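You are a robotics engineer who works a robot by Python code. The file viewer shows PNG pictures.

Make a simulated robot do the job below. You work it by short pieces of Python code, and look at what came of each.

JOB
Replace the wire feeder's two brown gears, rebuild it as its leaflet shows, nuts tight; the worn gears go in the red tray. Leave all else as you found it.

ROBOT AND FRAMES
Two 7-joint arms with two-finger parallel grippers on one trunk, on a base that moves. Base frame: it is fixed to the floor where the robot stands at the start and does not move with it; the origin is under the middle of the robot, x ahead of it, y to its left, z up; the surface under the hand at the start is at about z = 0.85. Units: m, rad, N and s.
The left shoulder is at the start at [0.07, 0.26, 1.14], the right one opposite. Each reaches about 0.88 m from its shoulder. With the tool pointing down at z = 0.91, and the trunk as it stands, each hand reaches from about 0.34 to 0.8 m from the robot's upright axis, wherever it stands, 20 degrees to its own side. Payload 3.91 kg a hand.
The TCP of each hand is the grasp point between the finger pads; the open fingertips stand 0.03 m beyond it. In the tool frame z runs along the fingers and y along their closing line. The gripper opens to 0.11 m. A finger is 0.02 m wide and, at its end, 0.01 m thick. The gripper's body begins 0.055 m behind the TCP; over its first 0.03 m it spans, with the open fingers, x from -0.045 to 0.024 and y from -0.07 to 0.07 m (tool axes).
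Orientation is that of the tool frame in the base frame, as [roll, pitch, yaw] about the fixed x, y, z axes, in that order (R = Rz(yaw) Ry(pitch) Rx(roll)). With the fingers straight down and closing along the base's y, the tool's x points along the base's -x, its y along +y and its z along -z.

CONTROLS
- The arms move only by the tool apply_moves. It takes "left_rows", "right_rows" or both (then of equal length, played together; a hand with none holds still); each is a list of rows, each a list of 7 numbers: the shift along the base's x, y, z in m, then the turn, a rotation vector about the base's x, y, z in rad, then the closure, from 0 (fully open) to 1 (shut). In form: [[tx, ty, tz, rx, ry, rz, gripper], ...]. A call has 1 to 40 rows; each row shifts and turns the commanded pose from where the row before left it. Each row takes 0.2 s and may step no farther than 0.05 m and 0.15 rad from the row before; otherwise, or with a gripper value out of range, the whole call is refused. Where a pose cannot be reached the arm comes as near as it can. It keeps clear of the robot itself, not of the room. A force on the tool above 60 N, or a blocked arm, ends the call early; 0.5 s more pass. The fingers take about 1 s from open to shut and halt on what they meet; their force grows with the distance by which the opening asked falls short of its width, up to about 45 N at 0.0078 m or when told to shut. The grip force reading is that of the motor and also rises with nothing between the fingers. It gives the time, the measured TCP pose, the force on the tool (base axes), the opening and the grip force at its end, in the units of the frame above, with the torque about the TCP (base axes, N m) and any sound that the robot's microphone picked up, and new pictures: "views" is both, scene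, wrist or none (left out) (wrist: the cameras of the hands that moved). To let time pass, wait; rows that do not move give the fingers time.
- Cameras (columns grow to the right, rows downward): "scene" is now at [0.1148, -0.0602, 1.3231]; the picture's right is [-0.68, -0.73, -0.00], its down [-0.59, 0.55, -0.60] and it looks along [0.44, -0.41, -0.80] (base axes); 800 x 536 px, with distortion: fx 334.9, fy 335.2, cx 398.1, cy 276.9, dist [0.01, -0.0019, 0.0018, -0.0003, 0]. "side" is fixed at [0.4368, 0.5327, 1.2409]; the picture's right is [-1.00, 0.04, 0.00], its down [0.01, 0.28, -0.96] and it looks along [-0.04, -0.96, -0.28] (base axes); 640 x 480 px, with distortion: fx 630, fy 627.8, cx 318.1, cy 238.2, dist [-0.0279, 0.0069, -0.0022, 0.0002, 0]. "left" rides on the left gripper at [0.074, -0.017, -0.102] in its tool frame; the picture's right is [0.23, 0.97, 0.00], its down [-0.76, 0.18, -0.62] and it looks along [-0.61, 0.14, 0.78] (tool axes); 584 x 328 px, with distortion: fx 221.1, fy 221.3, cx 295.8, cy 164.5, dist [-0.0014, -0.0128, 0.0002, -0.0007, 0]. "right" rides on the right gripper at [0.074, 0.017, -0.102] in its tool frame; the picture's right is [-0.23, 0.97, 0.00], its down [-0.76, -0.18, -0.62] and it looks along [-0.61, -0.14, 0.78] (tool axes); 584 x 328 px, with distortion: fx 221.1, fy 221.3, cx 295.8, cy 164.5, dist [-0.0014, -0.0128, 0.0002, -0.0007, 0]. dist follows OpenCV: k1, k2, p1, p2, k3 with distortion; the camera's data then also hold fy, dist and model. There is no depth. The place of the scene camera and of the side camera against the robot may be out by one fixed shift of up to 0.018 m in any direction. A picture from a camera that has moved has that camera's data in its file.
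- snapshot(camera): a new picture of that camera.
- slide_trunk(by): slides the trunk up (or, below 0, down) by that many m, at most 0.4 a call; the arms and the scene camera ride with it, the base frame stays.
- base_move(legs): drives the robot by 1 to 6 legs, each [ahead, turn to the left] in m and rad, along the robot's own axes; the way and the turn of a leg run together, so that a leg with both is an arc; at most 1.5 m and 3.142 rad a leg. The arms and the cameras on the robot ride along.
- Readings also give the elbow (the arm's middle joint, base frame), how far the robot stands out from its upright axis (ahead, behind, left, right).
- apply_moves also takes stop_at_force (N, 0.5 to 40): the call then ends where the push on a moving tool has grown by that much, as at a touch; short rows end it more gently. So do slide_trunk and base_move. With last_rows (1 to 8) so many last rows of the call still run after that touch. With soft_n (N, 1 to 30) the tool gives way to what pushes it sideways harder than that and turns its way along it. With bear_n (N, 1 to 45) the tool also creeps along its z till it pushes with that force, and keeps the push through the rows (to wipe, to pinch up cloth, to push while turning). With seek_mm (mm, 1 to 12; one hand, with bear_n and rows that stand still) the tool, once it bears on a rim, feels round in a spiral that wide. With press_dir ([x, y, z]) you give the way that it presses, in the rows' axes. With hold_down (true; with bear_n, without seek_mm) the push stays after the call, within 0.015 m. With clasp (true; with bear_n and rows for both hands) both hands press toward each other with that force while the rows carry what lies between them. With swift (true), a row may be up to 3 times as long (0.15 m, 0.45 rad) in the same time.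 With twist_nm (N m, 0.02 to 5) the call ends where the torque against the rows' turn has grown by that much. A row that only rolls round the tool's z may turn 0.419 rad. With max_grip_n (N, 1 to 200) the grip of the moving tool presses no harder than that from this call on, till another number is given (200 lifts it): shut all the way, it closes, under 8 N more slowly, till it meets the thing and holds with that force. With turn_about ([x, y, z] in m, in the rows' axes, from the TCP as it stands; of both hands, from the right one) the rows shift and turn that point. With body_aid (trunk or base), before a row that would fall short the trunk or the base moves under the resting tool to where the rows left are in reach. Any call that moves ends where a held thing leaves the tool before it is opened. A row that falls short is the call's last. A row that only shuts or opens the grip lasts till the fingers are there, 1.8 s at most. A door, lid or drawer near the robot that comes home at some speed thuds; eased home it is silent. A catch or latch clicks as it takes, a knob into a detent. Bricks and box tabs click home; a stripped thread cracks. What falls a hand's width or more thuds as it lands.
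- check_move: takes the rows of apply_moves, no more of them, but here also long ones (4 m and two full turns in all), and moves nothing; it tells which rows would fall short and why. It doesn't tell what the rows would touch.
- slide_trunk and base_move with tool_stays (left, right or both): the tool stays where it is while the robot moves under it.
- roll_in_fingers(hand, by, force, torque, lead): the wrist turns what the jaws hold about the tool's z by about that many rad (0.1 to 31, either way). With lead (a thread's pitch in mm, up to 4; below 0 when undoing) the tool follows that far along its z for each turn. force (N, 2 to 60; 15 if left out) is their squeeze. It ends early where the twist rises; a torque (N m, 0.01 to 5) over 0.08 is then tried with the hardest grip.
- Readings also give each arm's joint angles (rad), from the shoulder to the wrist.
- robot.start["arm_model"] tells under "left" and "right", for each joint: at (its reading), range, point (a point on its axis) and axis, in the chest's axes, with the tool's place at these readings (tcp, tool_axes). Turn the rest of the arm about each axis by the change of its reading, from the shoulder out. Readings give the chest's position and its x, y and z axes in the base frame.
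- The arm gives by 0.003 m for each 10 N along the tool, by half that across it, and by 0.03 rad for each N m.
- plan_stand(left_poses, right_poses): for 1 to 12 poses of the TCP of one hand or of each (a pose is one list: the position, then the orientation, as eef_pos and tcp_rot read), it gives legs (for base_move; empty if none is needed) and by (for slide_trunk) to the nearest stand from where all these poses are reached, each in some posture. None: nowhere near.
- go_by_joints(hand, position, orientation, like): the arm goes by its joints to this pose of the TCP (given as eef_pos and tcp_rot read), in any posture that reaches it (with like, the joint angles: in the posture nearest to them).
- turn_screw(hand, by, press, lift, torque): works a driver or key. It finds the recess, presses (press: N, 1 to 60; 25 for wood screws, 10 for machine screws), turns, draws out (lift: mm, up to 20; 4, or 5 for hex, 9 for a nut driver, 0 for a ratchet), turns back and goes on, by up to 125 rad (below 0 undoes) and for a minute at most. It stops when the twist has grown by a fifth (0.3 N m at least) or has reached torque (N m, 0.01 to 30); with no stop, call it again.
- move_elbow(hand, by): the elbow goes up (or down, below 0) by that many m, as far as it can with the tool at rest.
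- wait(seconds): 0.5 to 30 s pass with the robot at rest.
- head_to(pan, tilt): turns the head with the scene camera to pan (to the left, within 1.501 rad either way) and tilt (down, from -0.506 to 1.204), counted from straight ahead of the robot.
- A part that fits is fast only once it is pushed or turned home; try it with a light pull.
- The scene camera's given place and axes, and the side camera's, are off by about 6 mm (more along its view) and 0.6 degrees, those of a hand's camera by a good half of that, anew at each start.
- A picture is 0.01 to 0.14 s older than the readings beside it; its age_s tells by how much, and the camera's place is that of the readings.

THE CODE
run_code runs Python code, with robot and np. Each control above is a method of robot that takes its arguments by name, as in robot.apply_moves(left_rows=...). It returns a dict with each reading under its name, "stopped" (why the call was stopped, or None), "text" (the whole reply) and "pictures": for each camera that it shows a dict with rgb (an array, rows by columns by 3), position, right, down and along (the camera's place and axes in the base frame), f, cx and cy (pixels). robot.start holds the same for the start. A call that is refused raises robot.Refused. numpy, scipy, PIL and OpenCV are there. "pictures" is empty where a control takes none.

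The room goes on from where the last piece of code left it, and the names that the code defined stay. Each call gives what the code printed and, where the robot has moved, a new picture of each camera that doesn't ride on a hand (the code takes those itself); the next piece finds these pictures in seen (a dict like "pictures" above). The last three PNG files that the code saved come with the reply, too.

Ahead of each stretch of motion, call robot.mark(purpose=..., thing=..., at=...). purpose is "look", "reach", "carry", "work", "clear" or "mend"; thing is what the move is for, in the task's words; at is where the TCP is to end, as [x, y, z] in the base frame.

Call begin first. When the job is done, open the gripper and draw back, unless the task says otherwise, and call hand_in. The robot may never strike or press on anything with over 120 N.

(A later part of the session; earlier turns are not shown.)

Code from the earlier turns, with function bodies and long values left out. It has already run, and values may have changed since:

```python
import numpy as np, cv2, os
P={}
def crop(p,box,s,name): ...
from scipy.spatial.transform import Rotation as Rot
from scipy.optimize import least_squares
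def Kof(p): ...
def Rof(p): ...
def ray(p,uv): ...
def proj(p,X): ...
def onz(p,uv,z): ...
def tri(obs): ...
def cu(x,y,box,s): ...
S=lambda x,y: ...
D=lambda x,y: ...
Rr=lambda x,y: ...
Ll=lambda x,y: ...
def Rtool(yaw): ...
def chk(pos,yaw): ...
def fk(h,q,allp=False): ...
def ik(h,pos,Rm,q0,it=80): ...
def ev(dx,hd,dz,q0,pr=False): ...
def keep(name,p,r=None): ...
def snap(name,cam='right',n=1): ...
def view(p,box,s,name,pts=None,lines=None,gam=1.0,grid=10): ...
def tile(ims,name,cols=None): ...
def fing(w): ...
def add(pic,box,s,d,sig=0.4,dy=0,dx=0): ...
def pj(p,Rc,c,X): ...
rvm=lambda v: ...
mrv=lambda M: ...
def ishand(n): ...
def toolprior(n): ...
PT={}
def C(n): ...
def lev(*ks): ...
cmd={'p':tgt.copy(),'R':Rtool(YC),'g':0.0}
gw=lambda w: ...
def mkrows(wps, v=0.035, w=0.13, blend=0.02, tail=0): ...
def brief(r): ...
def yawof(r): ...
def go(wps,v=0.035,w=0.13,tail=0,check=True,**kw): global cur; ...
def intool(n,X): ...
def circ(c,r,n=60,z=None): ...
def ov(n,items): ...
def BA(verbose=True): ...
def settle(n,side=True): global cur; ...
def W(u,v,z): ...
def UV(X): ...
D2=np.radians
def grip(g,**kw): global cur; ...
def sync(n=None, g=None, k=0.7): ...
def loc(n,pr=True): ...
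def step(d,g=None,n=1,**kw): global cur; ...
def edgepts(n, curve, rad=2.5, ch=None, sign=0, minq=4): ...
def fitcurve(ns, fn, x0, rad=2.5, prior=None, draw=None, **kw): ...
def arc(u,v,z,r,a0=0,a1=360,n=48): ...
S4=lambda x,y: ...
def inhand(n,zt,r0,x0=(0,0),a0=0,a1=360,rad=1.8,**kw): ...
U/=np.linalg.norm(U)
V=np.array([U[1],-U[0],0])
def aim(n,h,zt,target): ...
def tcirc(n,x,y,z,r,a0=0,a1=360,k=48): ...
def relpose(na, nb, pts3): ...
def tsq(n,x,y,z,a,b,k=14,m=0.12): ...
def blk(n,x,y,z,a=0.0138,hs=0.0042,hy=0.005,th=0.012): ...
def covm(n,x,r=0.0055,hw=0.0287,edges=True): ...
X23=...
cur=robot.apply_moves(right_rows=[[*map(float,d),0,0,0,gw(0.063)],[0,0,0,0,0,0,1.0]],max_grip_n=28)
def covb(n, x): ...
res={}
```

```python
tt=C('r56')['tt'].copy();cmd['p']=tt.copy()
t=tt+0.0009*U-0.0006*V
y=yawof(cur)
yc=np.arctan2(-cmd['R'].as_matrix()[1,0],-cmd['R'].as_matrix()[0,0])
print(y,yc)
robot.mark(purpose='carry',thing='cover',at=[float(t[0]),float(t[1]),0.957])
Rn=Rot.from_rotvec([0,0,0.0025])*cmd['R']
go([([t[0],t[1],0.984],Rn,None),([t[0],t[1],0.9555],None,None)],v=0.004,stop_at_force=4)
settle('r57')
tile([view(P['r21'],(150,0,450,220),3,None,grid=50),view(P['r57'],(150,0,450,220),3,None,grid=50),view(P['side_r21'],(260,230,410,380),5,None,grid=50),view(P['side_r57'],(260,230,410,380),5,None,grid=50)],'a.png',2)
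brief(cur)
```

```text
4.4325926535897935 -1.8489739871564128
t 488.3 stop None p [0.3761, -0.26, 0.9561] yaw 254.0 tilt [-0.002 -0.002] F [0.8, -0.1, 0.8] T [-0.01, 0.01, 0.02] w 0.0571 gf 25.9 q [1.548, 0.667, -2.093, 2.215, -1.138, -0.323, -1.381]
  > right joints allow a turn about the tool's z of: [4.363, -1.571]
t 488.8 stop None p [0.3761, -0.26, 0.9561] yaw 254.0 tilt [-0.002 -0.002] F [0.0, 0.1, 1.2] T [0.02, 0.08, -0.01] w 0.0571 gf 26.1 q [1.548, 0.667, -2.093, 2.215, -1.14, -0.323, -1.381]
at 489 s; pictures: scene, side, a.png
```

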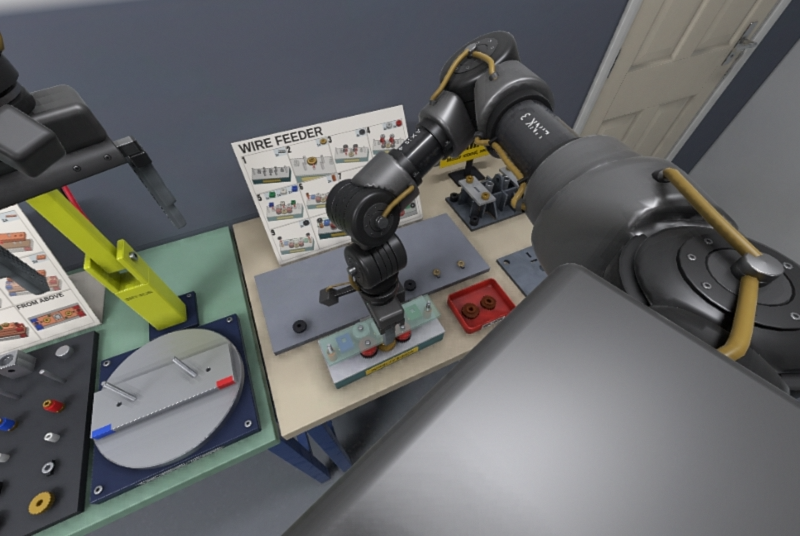

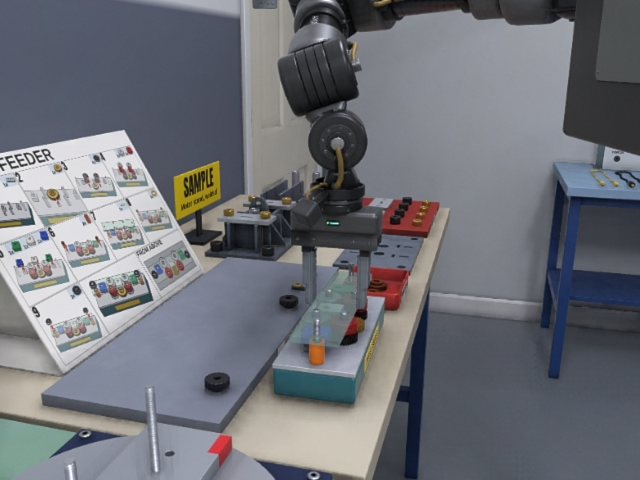

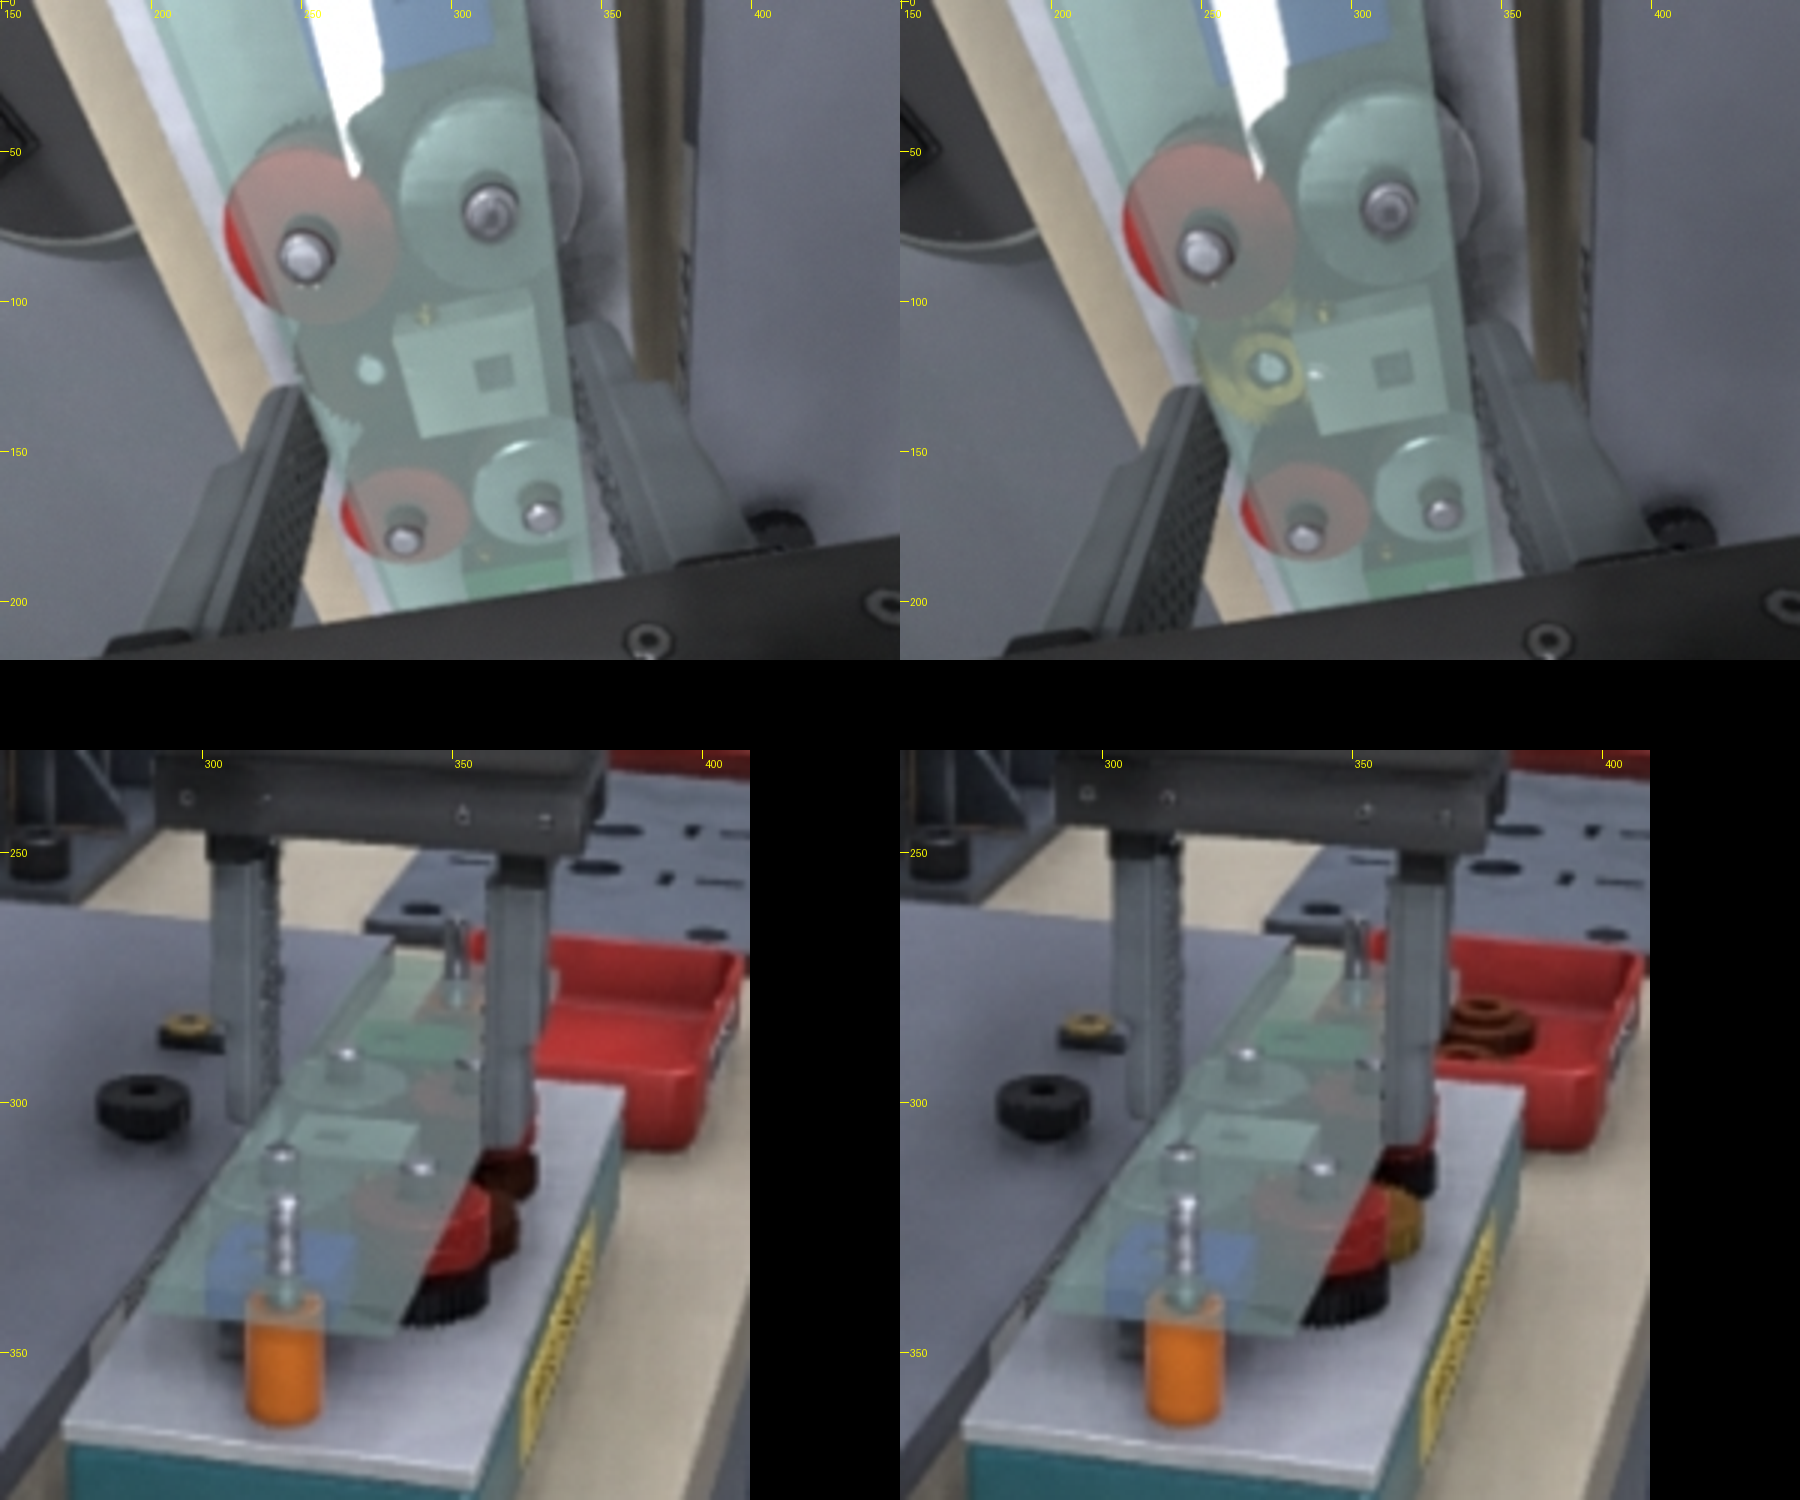

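```python
p0=cmd['p'].copy()
robot.mark(purpose='clear',thing='cover',at=[float(p0[0]),float(p0[1]),0.995])
grip(gw(0.068))
wl=W(-0.1988,0.1061,0.913)
robot.mark(purpose='reach',thing='washer',at=[float(wl[0]),float(wl[1]),0.9])
go([([p0[0],p0[1],0.985],None,None),([p0[0]+0.012,p0[1]-0.04,1.0],D2(240),gw(0.06)),([wl[0]-0.005,wl[1]+0.03,0.975],D2(176),gw(0.03)),([wl[0],wl[1],0.94],D2(164),gw(0.028)),(wl,None,None)],v=0.03)
settle('r58')
view(P['r58'],(0,0,584,328),2.5,'a.png',grid=50)
c=C('r58')
view(P['r58'],(240,80,360,170),10,'b.png',pts=[proj(c,W(-0.1988,0.1061,0.8745))])
```

```text
t 489.5 stop None p [0.3755, -0.2615, 0.9563] yaw 254.0 tilt [-0.002 -0.002] F [0.5, -0.4, 0.0] T [-0.03, -0.02, 0.02] w 0.0685 gf 0.0 q [1.546, 0.667, -2.093, 2.211, -1.138, -0.325, -1.382]
  > right joints allow a turn about the tool's z of: [4.363, -1.571]
t 493.2 stop None p [0.4228, -0.4837, 0.914] yaw 163.7 tilt [-0.     0.003] F [0.0, -0.2, -0.2] T [-0.01, -0.04, -0.01] w 0.0283 gf 0.1 q [1.485, 1.108, -2.101, 1.731, -0.976, -0.126, -0.691]
  > right joints allow a turn about the tool's z of: [3.665, -2.269]
at 494 s; pictures: scene, side, a.png, b.png
```

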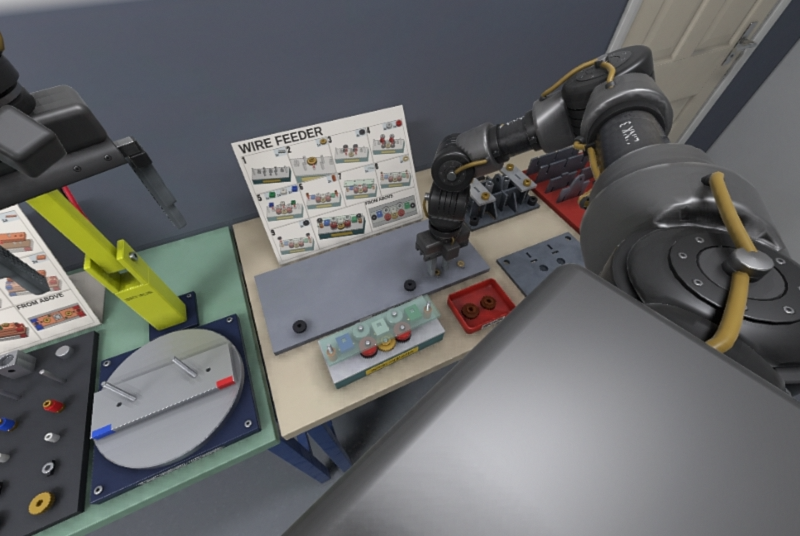

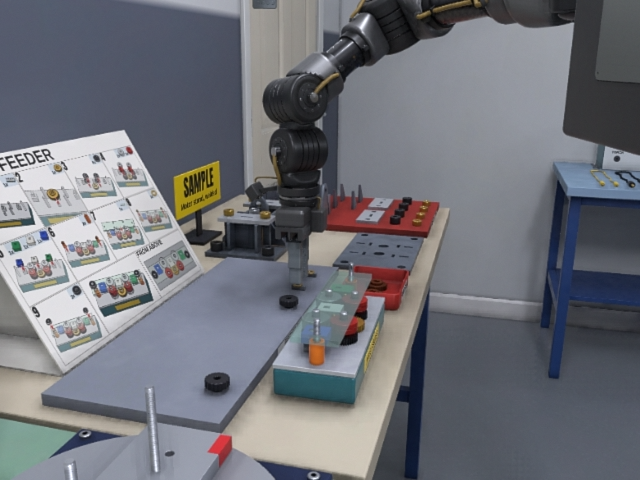

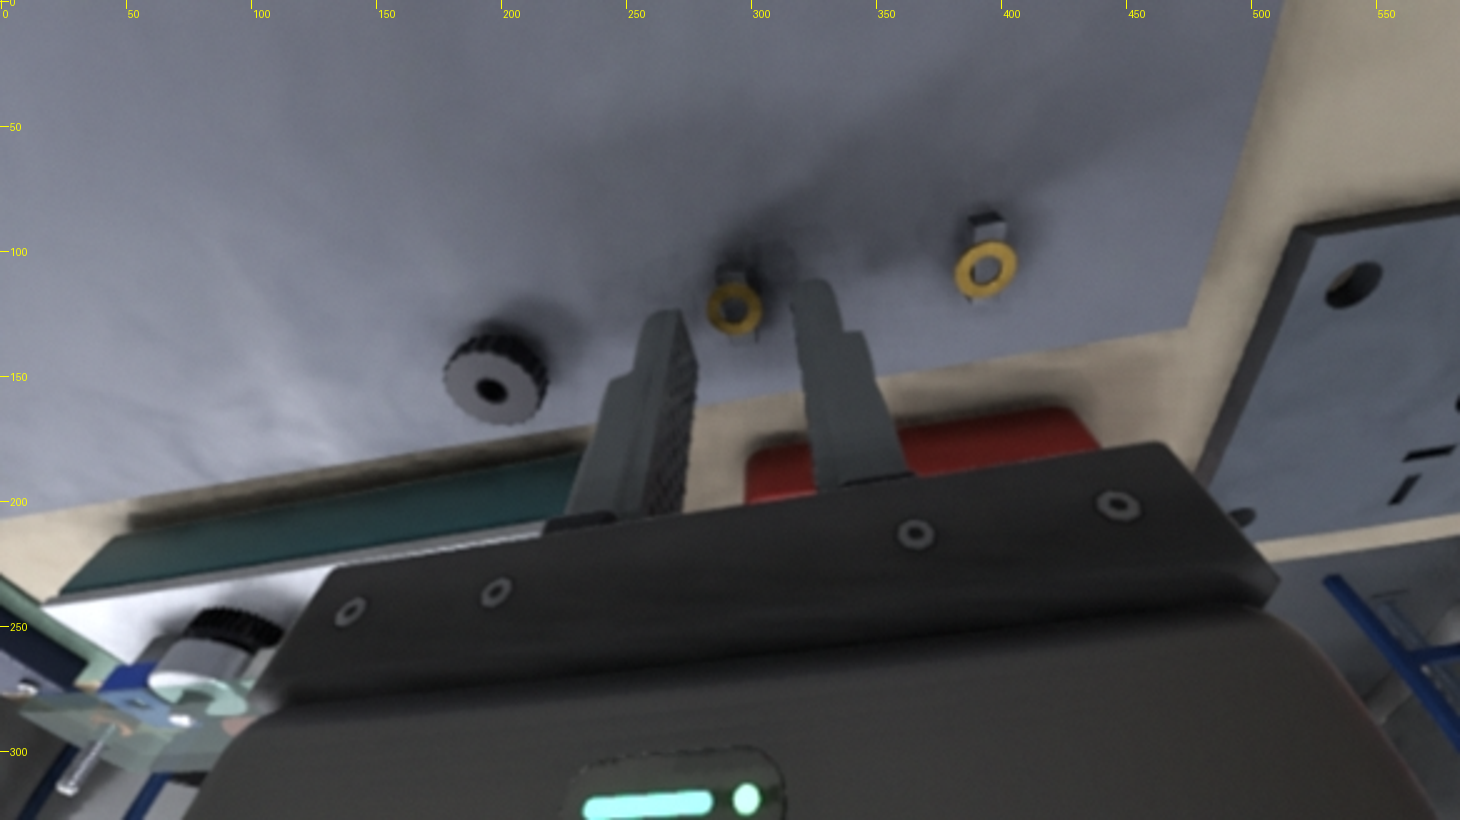

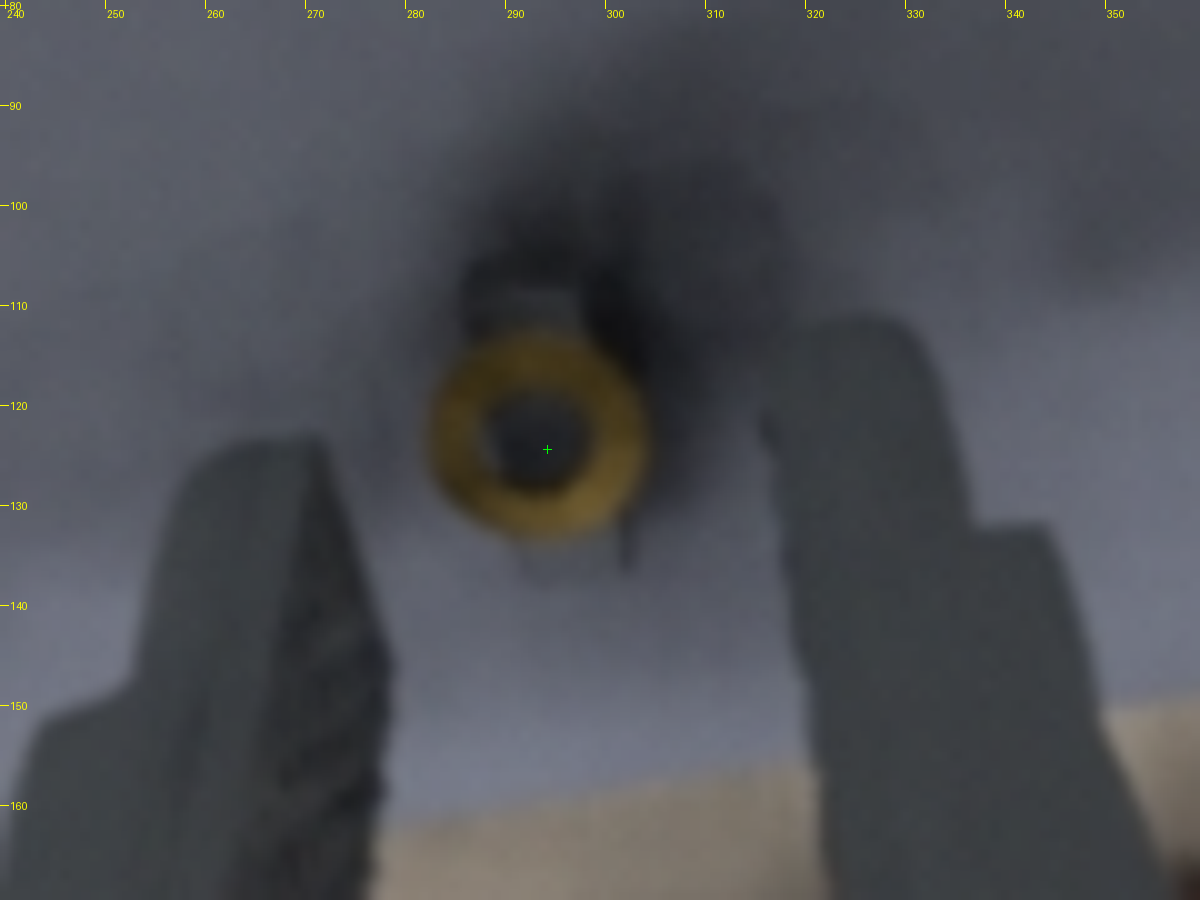

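```python
c=C('r58');print(c['tt'],c['Rt'][:,2],cmd['p'])
def brass(n,box):
    im=P[n]['rgb'].astype(float)[box[1]:box[3],box[0]:box[2]]
    m=(im[...,0]-im[...,2])/(im.sum(-1)+10)
    return m
import cv2
def ringfit(n,box,z,th=None):
    m=brass(n,box);m=cv2.resize(m,None,fx=8,fy=8,interpolation=cv2.INTER_CUBIC)
    th=th or (np.percentile(m,95)+np.percentile(m,20))/2
    cs,_=cv2.findContours((m>th).astype(np.uint8),cv2.RETR_LIST,cv2.CHAIN_APPROX_NONE)
    cs=sorted(cs,key=lambda k:-len(k))[:2];out=[]
    for k in cs:
        uv=(k[:,0,:]+0.5)/8-0.5+np.array(box[:2])
        X=np.array([onz(C(n),q,z) for q in uv[::4]])
        s=least_squares(lambda x:np.linalg.norm(X[:,:2]-x[:2],axis=1)-x[2],[*X[:,:2].mean(0),0.006],loss='soft_l1',f_scale=3e-4)
        out.append(s.x);print(s.x.round(5),'rms mm',np.std(s.fun)*1e3,'px',uv.mean(0))
    return out
a=ringfit('r58',(276,106,312,140),0.8738)
b=ringfit('r58',(374,90,414,124),0.8738)
print(UV(np.r_[a[0][:2],0.87]),UV(np.r_[b[0][:2],0.87]))
```

```text
[ 0.423  -0.4827  0.9141] [-0.0008  0.0036 -1.    ] [ 0.4233 -0.481   0.913 ]
[ 0.424  -0.4809  0.0082] rms mm 0.1866981647998858 px [293.7322 122.9051]
[ 0.4243 -0.4803  0.0038] rms mm 0.20564457986883633 px [292.731  123.3223]
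[ 0.4011 -0.5467  0.0084] rms mm 0.15887991062390705 px [393.7936 106.8889]
[ 0.4009 -0.5468  0.0037] rms mm 0.12934234618684373 px [393.8818 107.4461]
[-0.1985  0.1067  0.87  ] [-0.2681  0.1028  0.87  ]
at 494 s; pictures: none, as the robot has not moved
```

```python
t=aim('r58',(0,0),0.04,[0.4240,-0.4809,0.874])
robot.mark(purpose='reach',thing='washer',at=[float(t[0]),float(t[1]),0.901])
go([([t[0],t[1],0.909],None,gw(0.026)),([t[0],t[1],0.9010],None,None)],v=0.005,stop_at_force=4)
grip(1.0,max_grip_n=12)
settle('r59')
view(P['r59'],(240,80,360,170),10,'b.png',pts=[(296.2,130.7)])
print(C('r59')['tt'])
```

```text
correction mm [1.0684 1.6864 0.    ]
t 495.3 stop None p [0.423, -0.4795, 0.9002] yaw 163.7 tilt [0.    0.005] F [0.0, -0.7, 0.4] T [0.0, 0.01, -0.01] w 0.0264 gf 0.1 q [1.45, 1.087, -2.101, 1.702, -0.942, -0.131, -0.698]
  > right joints allow a turn about the tool's z of: [3.665, -2.269]
t 496.6 stop None p [0.4228, -0.4798, 0.9001] yaw 163.7 tilt [-0.002  0.005] F [0.7, -0.3, 0.9] T [-0.02, 0.0, -0.02] w 0.0142 gf 12.5 q [1.45, 1.087, -2.1, 1.7, -0.942, -0.129, -0.702]
  > right joints allow a turn about the tool's z of: [3.665, -2.269]
[ 0.4236 -0.48    0.9006]
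at 497 s; pictures: scene, side, b.png
```

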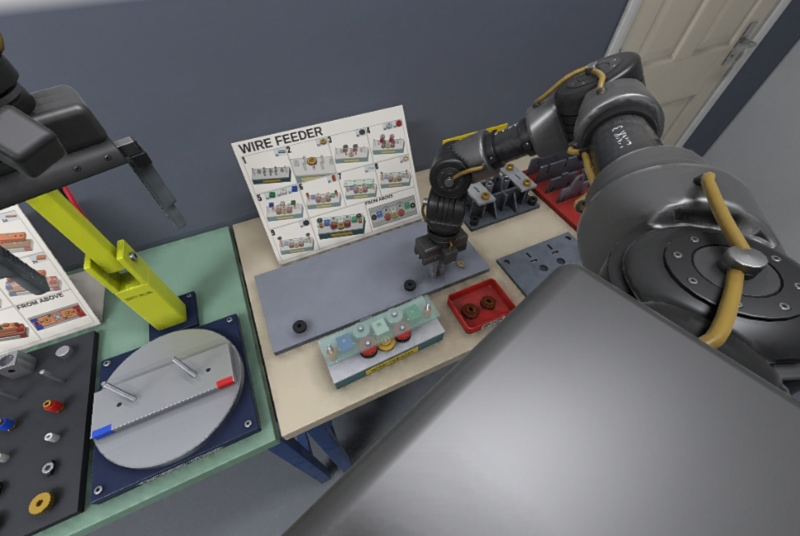

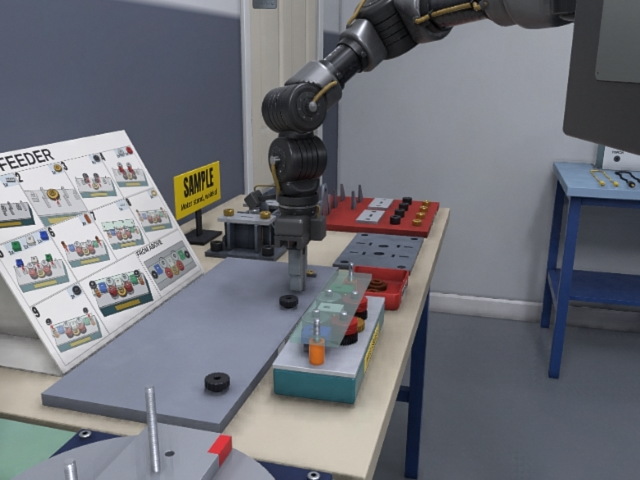

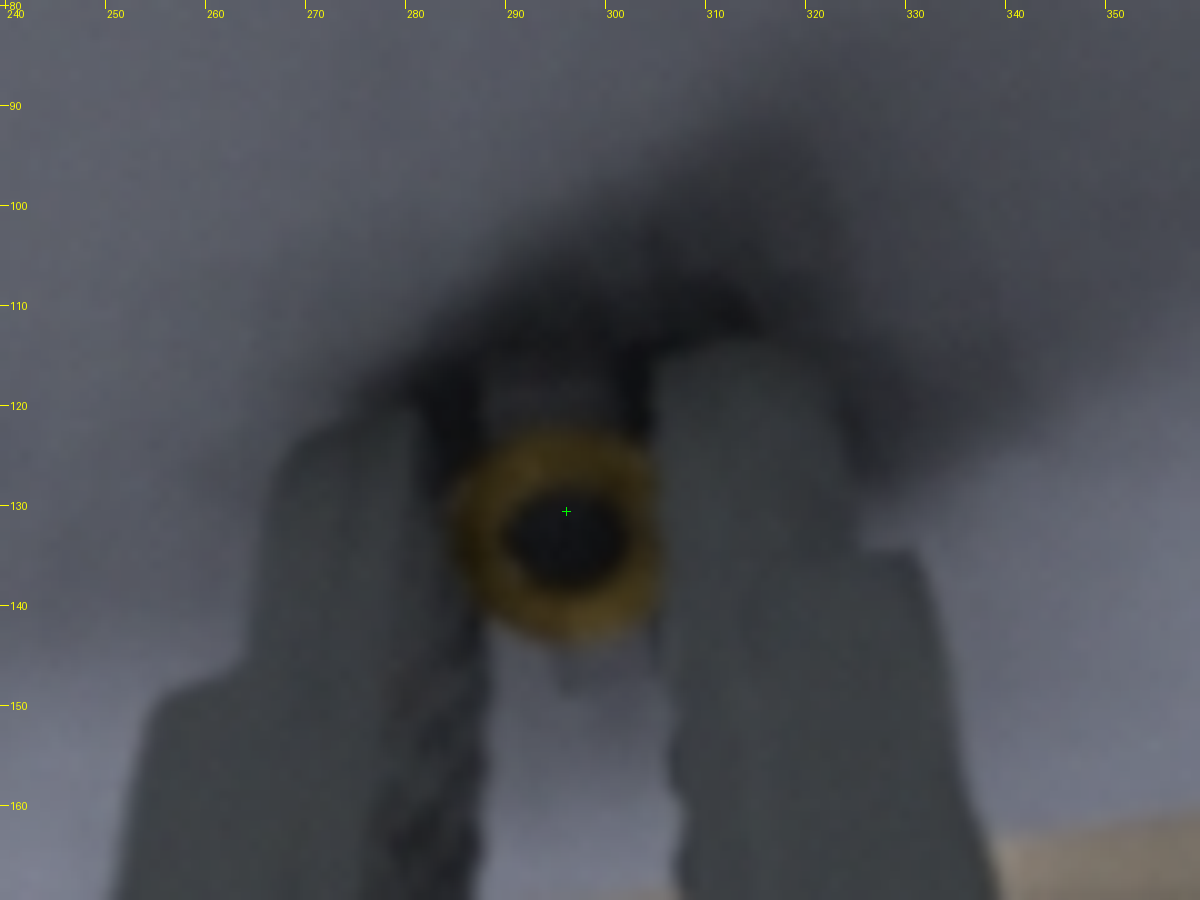

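```python
c=C('r59');print(intool('r59',onz(c,(296.1,133.4),0.8738)))
cmd['p']=c['tt'].copy();p0=cmd['p'].copy();s=PT['studL']
robot.mark(purpose='carry',thing='washer',at=[float(s[0]),float(s[1]),0.9625])
go([([p0[0],p0[1],0.925],None,None),([p0[0]+0.005,p0[1]+0.05,0.985],None,None),([s[0]+0.005,s[1]-0.05,1.003],None,None),([s[0],s[1],1.0],None,None),([s[0],s[1],0.9825],None,None)],v=0.03)
settle('r60');c=C('r60')
view(P['r60'],(0,0,584,328),3,'a.png',grid=50,pts=[proj(c,PT[k]) for k in PT if np.all(np.abs(np.array(proj(c,PT[k]))-[292,164])<[292,164])])
view(P['r60'],(250,80,350,160),12,'b.png',pts=[proj(c,s)])
view(P['side_r60'],(285,270,355,370),10,'c.png')
print(c['tt'],c['Rt'][:,2],{k:np.round(proj(c,PT[k]),1) for k in PT})
```

```text
[-0.0003 -0.0002  0.0268]
t 500.7 stop None p [0.4059, -0.1567, 0.9817] yaw 163.7 tilt [-0.002  0.005] F [-0.3, -0.1, 0.4] T [0.01, 0.01, -0.04] w 0.0142 gf 11.9 q [1.555, 0.386, -1.958, 2.1, -1.229, -0.204, 0.394]
  > right joints allow a turn about the tool's z of: [2.618, -3.316]
[ 0.406  -0.1572  0.9816] [-0.002   0.0052 -1.    ] {'studR': array([625.1,  67.4]), 'BR': array([517.8,  44.5]), 'BL': array([393.6,  71.4]), 'FL': array([391.7, 119.8]), 'cBR': array([588.9, -22.3]), 'cBL': array([260.9,  43. ]), 'vBR': array([610.1,  23.6]), 'wFR': array([461. ,  86.6]), 'wFL': array([421.4,  94.9]), 'wBL': array([426.3,  49.5]), 'wBR': array([470.4,  39.7]), 'mFR': array([-1955. ,  1277.9]), 'rib2': array([-2805.6,  2142.1]), 'rib1': array([-116.9,  476.7]), 'studL': array([296.6, 129.9]), 'vBL': array([267.7,  84.1]), 'mFL': array([152.5,  24.5]), 'mBR': array([ 7120613.1, -7261509.9]), 'black': array([-1192.3,  6066.6]), 'FR': array([500.8,  98.5]), 'pin': array([429.8,  96.7]), 'cFR': array([561.6,  95.3]), 'vFR': array([607.9,  91.4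]), 'cFL': array([292.4, 146.8]), 'brass': array([563.1, 746.9]), 'vFL': array([288.9, 150.6]), 'gBR': array([585.,  20.]), 'gFR': array([570.6,  64.6]), 'gFL': array([532.7,  72.1]), 'gP': array([561.1,  37.4]), 'post': array([444.7,  60.7]), 'bFR': array([355.2, 108.5]), 'bBR': array([352.4,  66.8]), 'gBL': array([547.3,  24.1])}
at 501 s; pictures: scene, side, a.png, b.png, c.png
```

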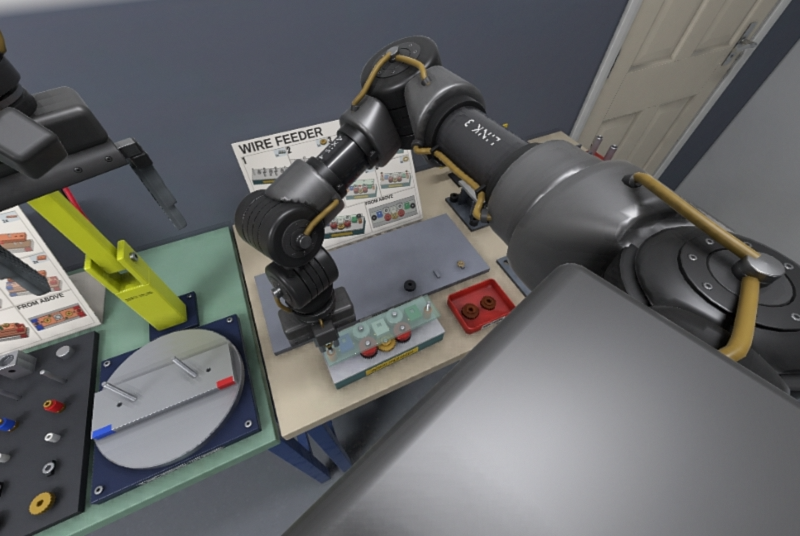

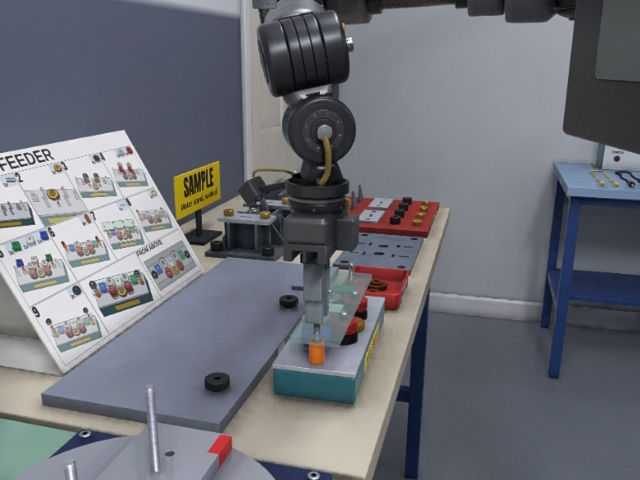

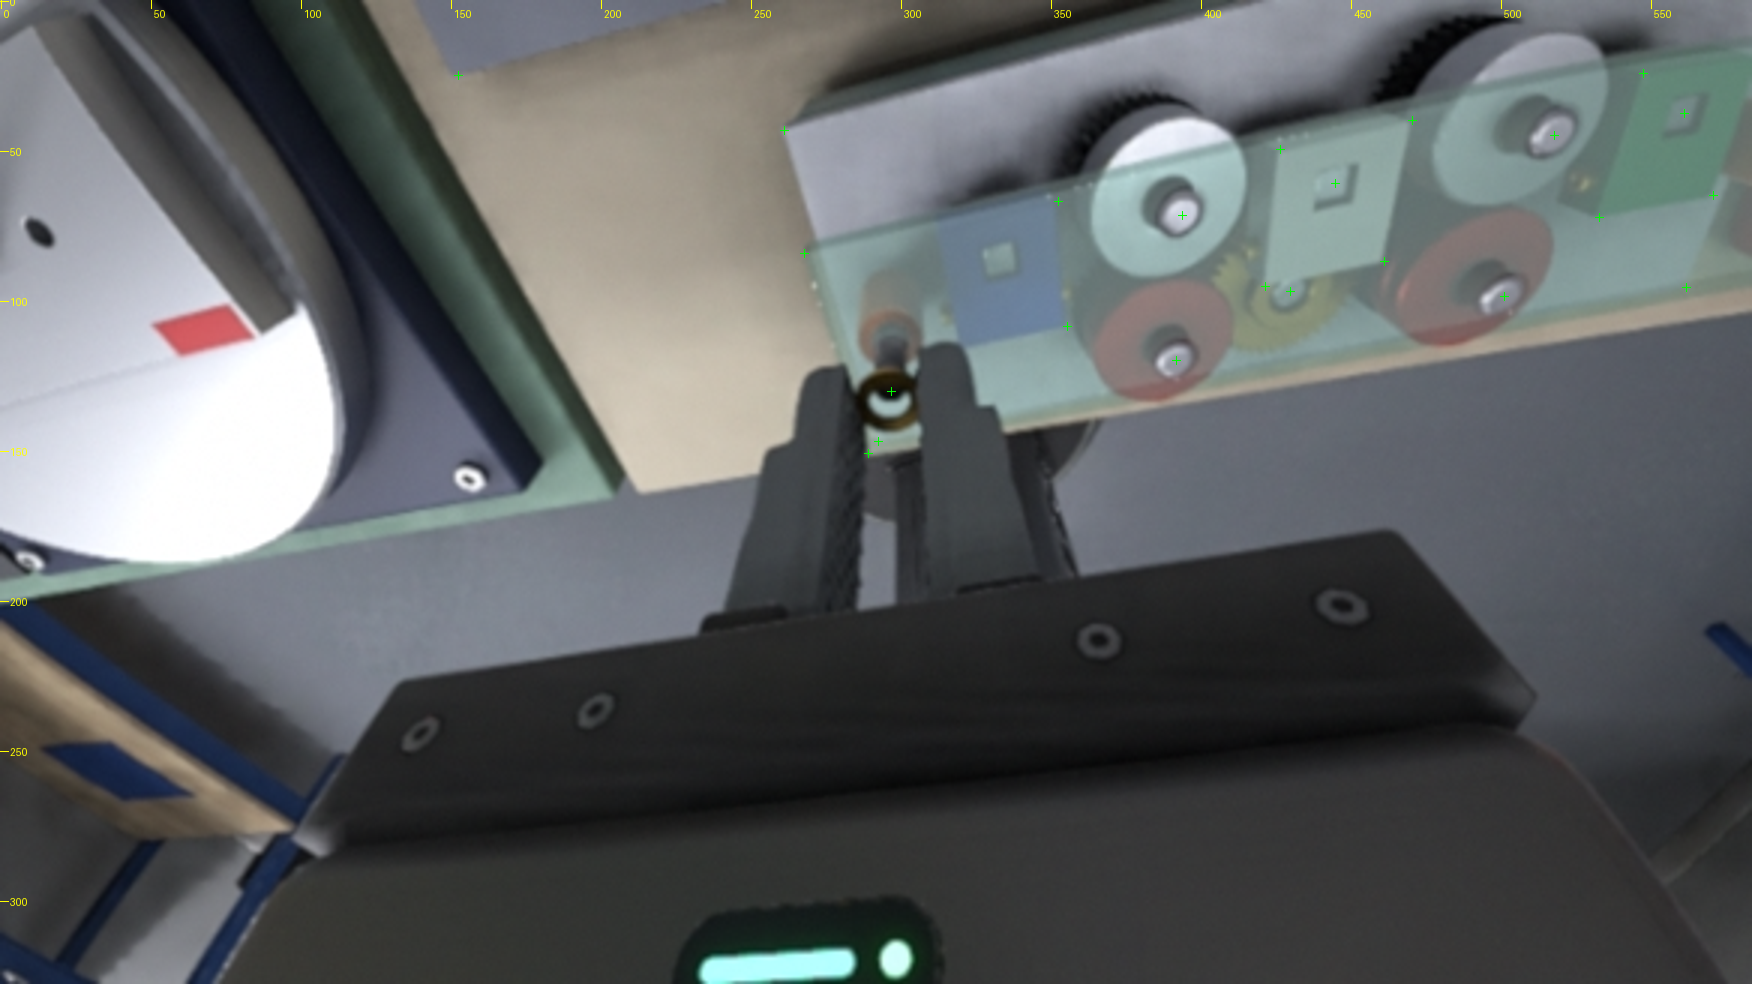

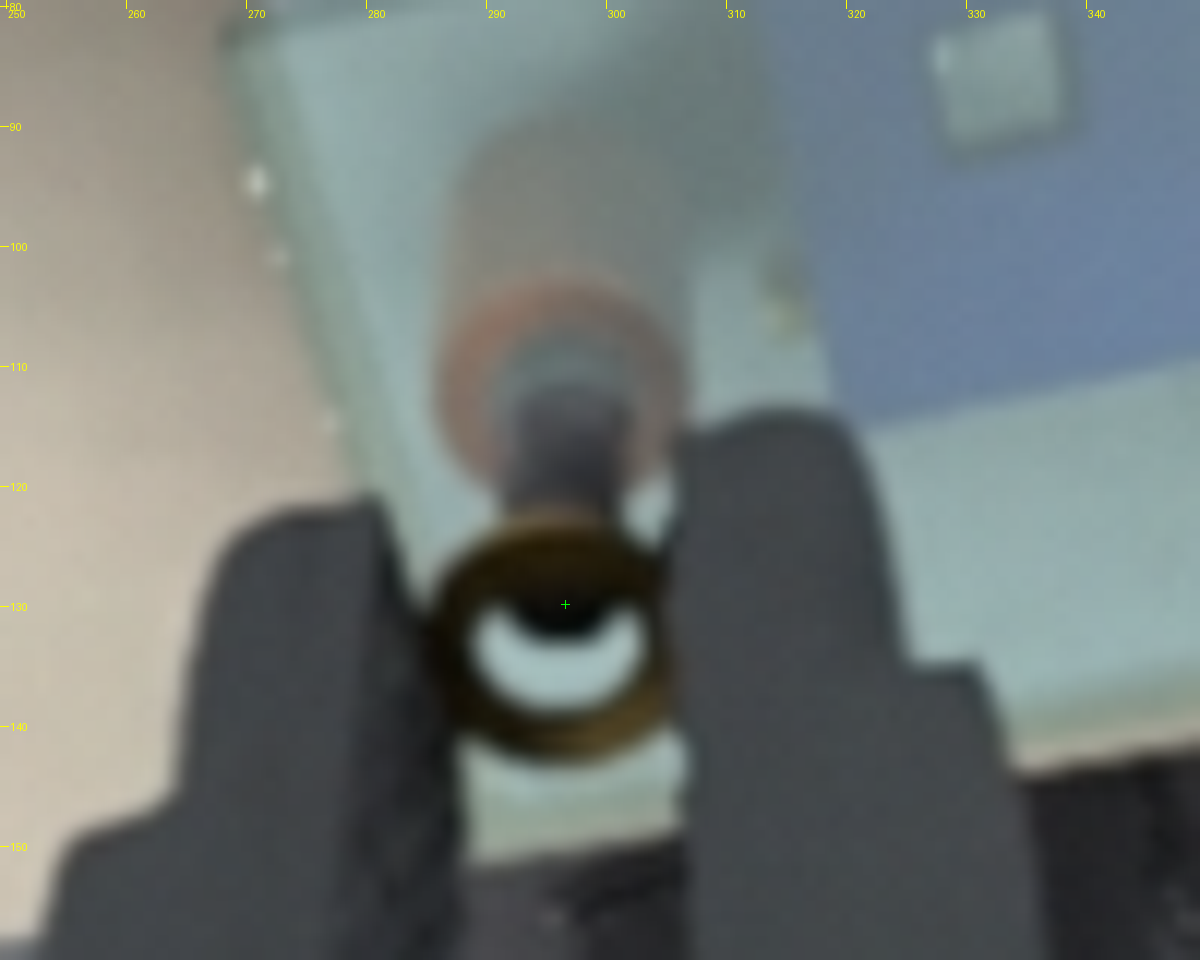

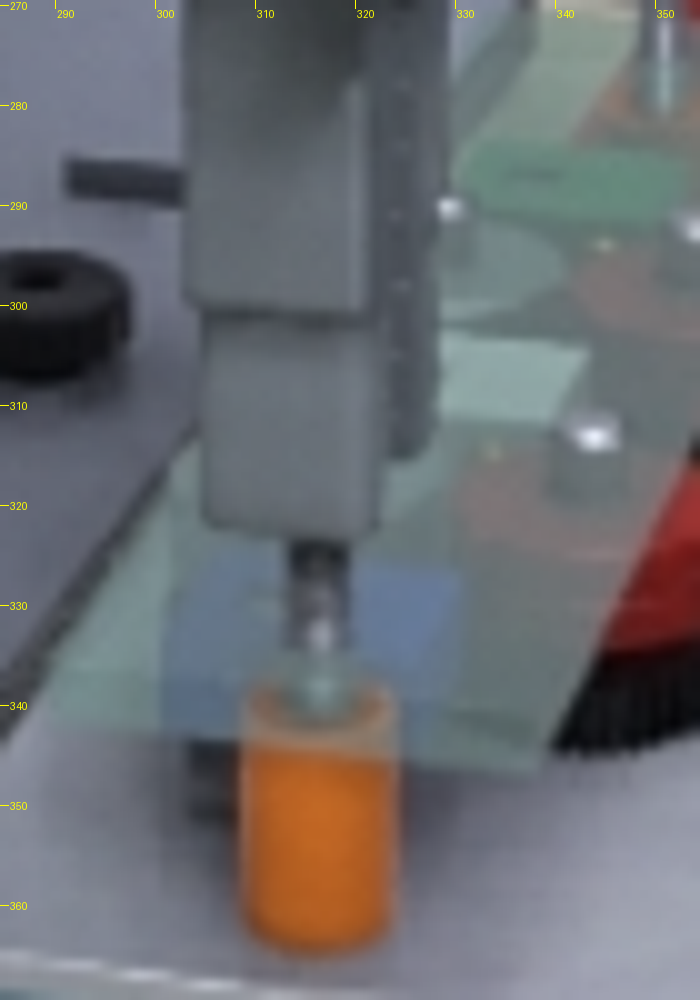

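```python
add('r60',(0,0),3,{'BL':(1180,215),'FL':(1174,359),'BR':(1552,132),'FR':(1502,295),'cBL':(783,129),'vBL':(803,251)},sig=0.5)
add('r60',(250,80),12,{'studL':(562,596)},sig=0.4)
loc('r60')
print('stud in tool',intool('r60',PT['studL'])*1e3)
t=aim('r60',(-0.0003,-0.0002),0.0275,PT['studL'])
assert np.linalg.norm((t-C('r60')['tt'])[:2])<0.0009
robot.mark(purpose='carry',thing='washer',at=[float(t[0]),float(t[1]),0.9625])
go([([t[0],t[1],0.980],None,None),([t[0],t[1],0.9625],None,None)],v=0.003,stop_at_force=3)
settle('r61')
view(P['r61'],(250,80,350,170),10,'b.png',pts=[proj(C('r61'),PT['studL'])]);print(C('r61')['tt'])
```

```text
r60 d [-0.4 -0.2  0.5 -0.2  0.1 -0.1] res {'BL': [0.1, -0.5], 'FL': [0.3, 0.0], 'BR': [0.1, 0.3], 'FR': [-0.1, -0.0], 'cBL': [0.0, 0.0], 'vBL': [0.1, 0.3], 'studL': [-0.2, 0.0]} tt [ 0.4056 -0.1573  0.9821] cmd [ 0.4055 -0.1569  0.9825]
stud in tool [-0.0729 -0.2177 32.1521]
correction mm [ 0.2132 -0.0236  0.    ]
t 502.7 stop stopped in row 5 (right hand): the force on the tool changed by as much as was asked; the commanded pose now lies on the row's line, as far along as the tool got p [0.406, -0.1568, 0.9764] yaw 163.7 tilt [-0.002  0.005] F [-0.6, 0.8, 0.4] T [-0.03, -0.01, -0.02] w 0.0142 gf 11.9 q [1.545, 0.384, -1.962, 2.084, -1.225, -0.213, 0.38]
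  > right joints allow a turn about the tool's z of: [2.618, -3.316]
  > stopped in row 5 (right hand): the force on the tool changed by as much as was asked; the commanded pose now lies on the row's line, as far along as the tool got
[ 0.4073 -0.1557  0.9765]
at 503 s; pictures: scene, side, b.png
```

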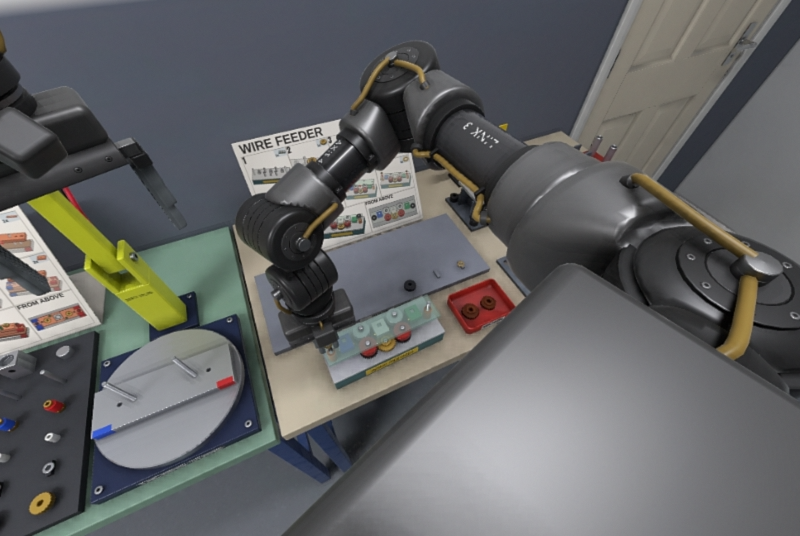

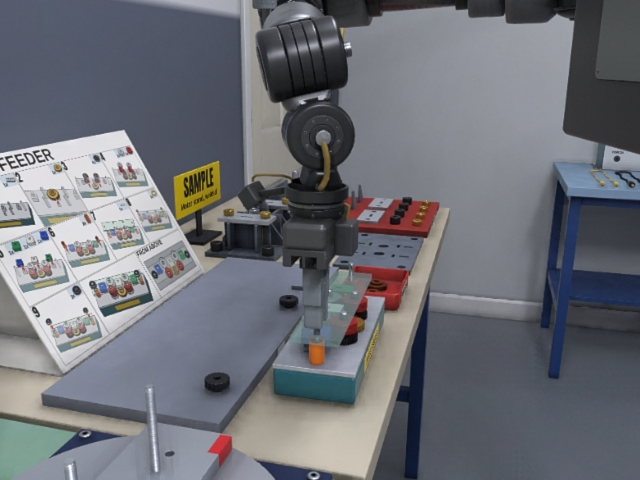

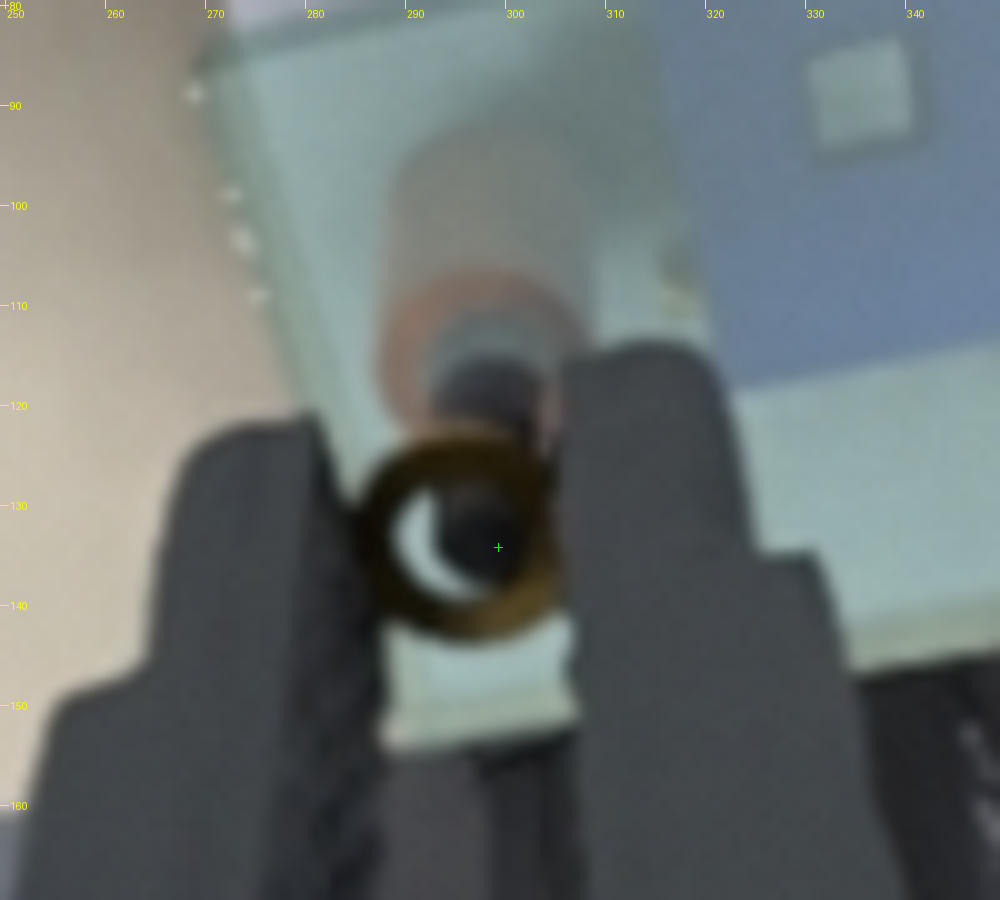

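```python
c=C('r61')
view(P['r61'],(240,0,584,170),5,'a.png',grid=50)
tile([view(P['side_r60'],(285,290,355,370),10,None),view(P['side_r61'],(285,290,355,370),10,None)],'c.png')
print(cmd['p'],cur['right_wrist_force'])
```

```text
[ 0.406  -0.1568  0.9764] [-0.2, -0.1, -0.5]
at 503 s; pictures: a.png, c.png
```

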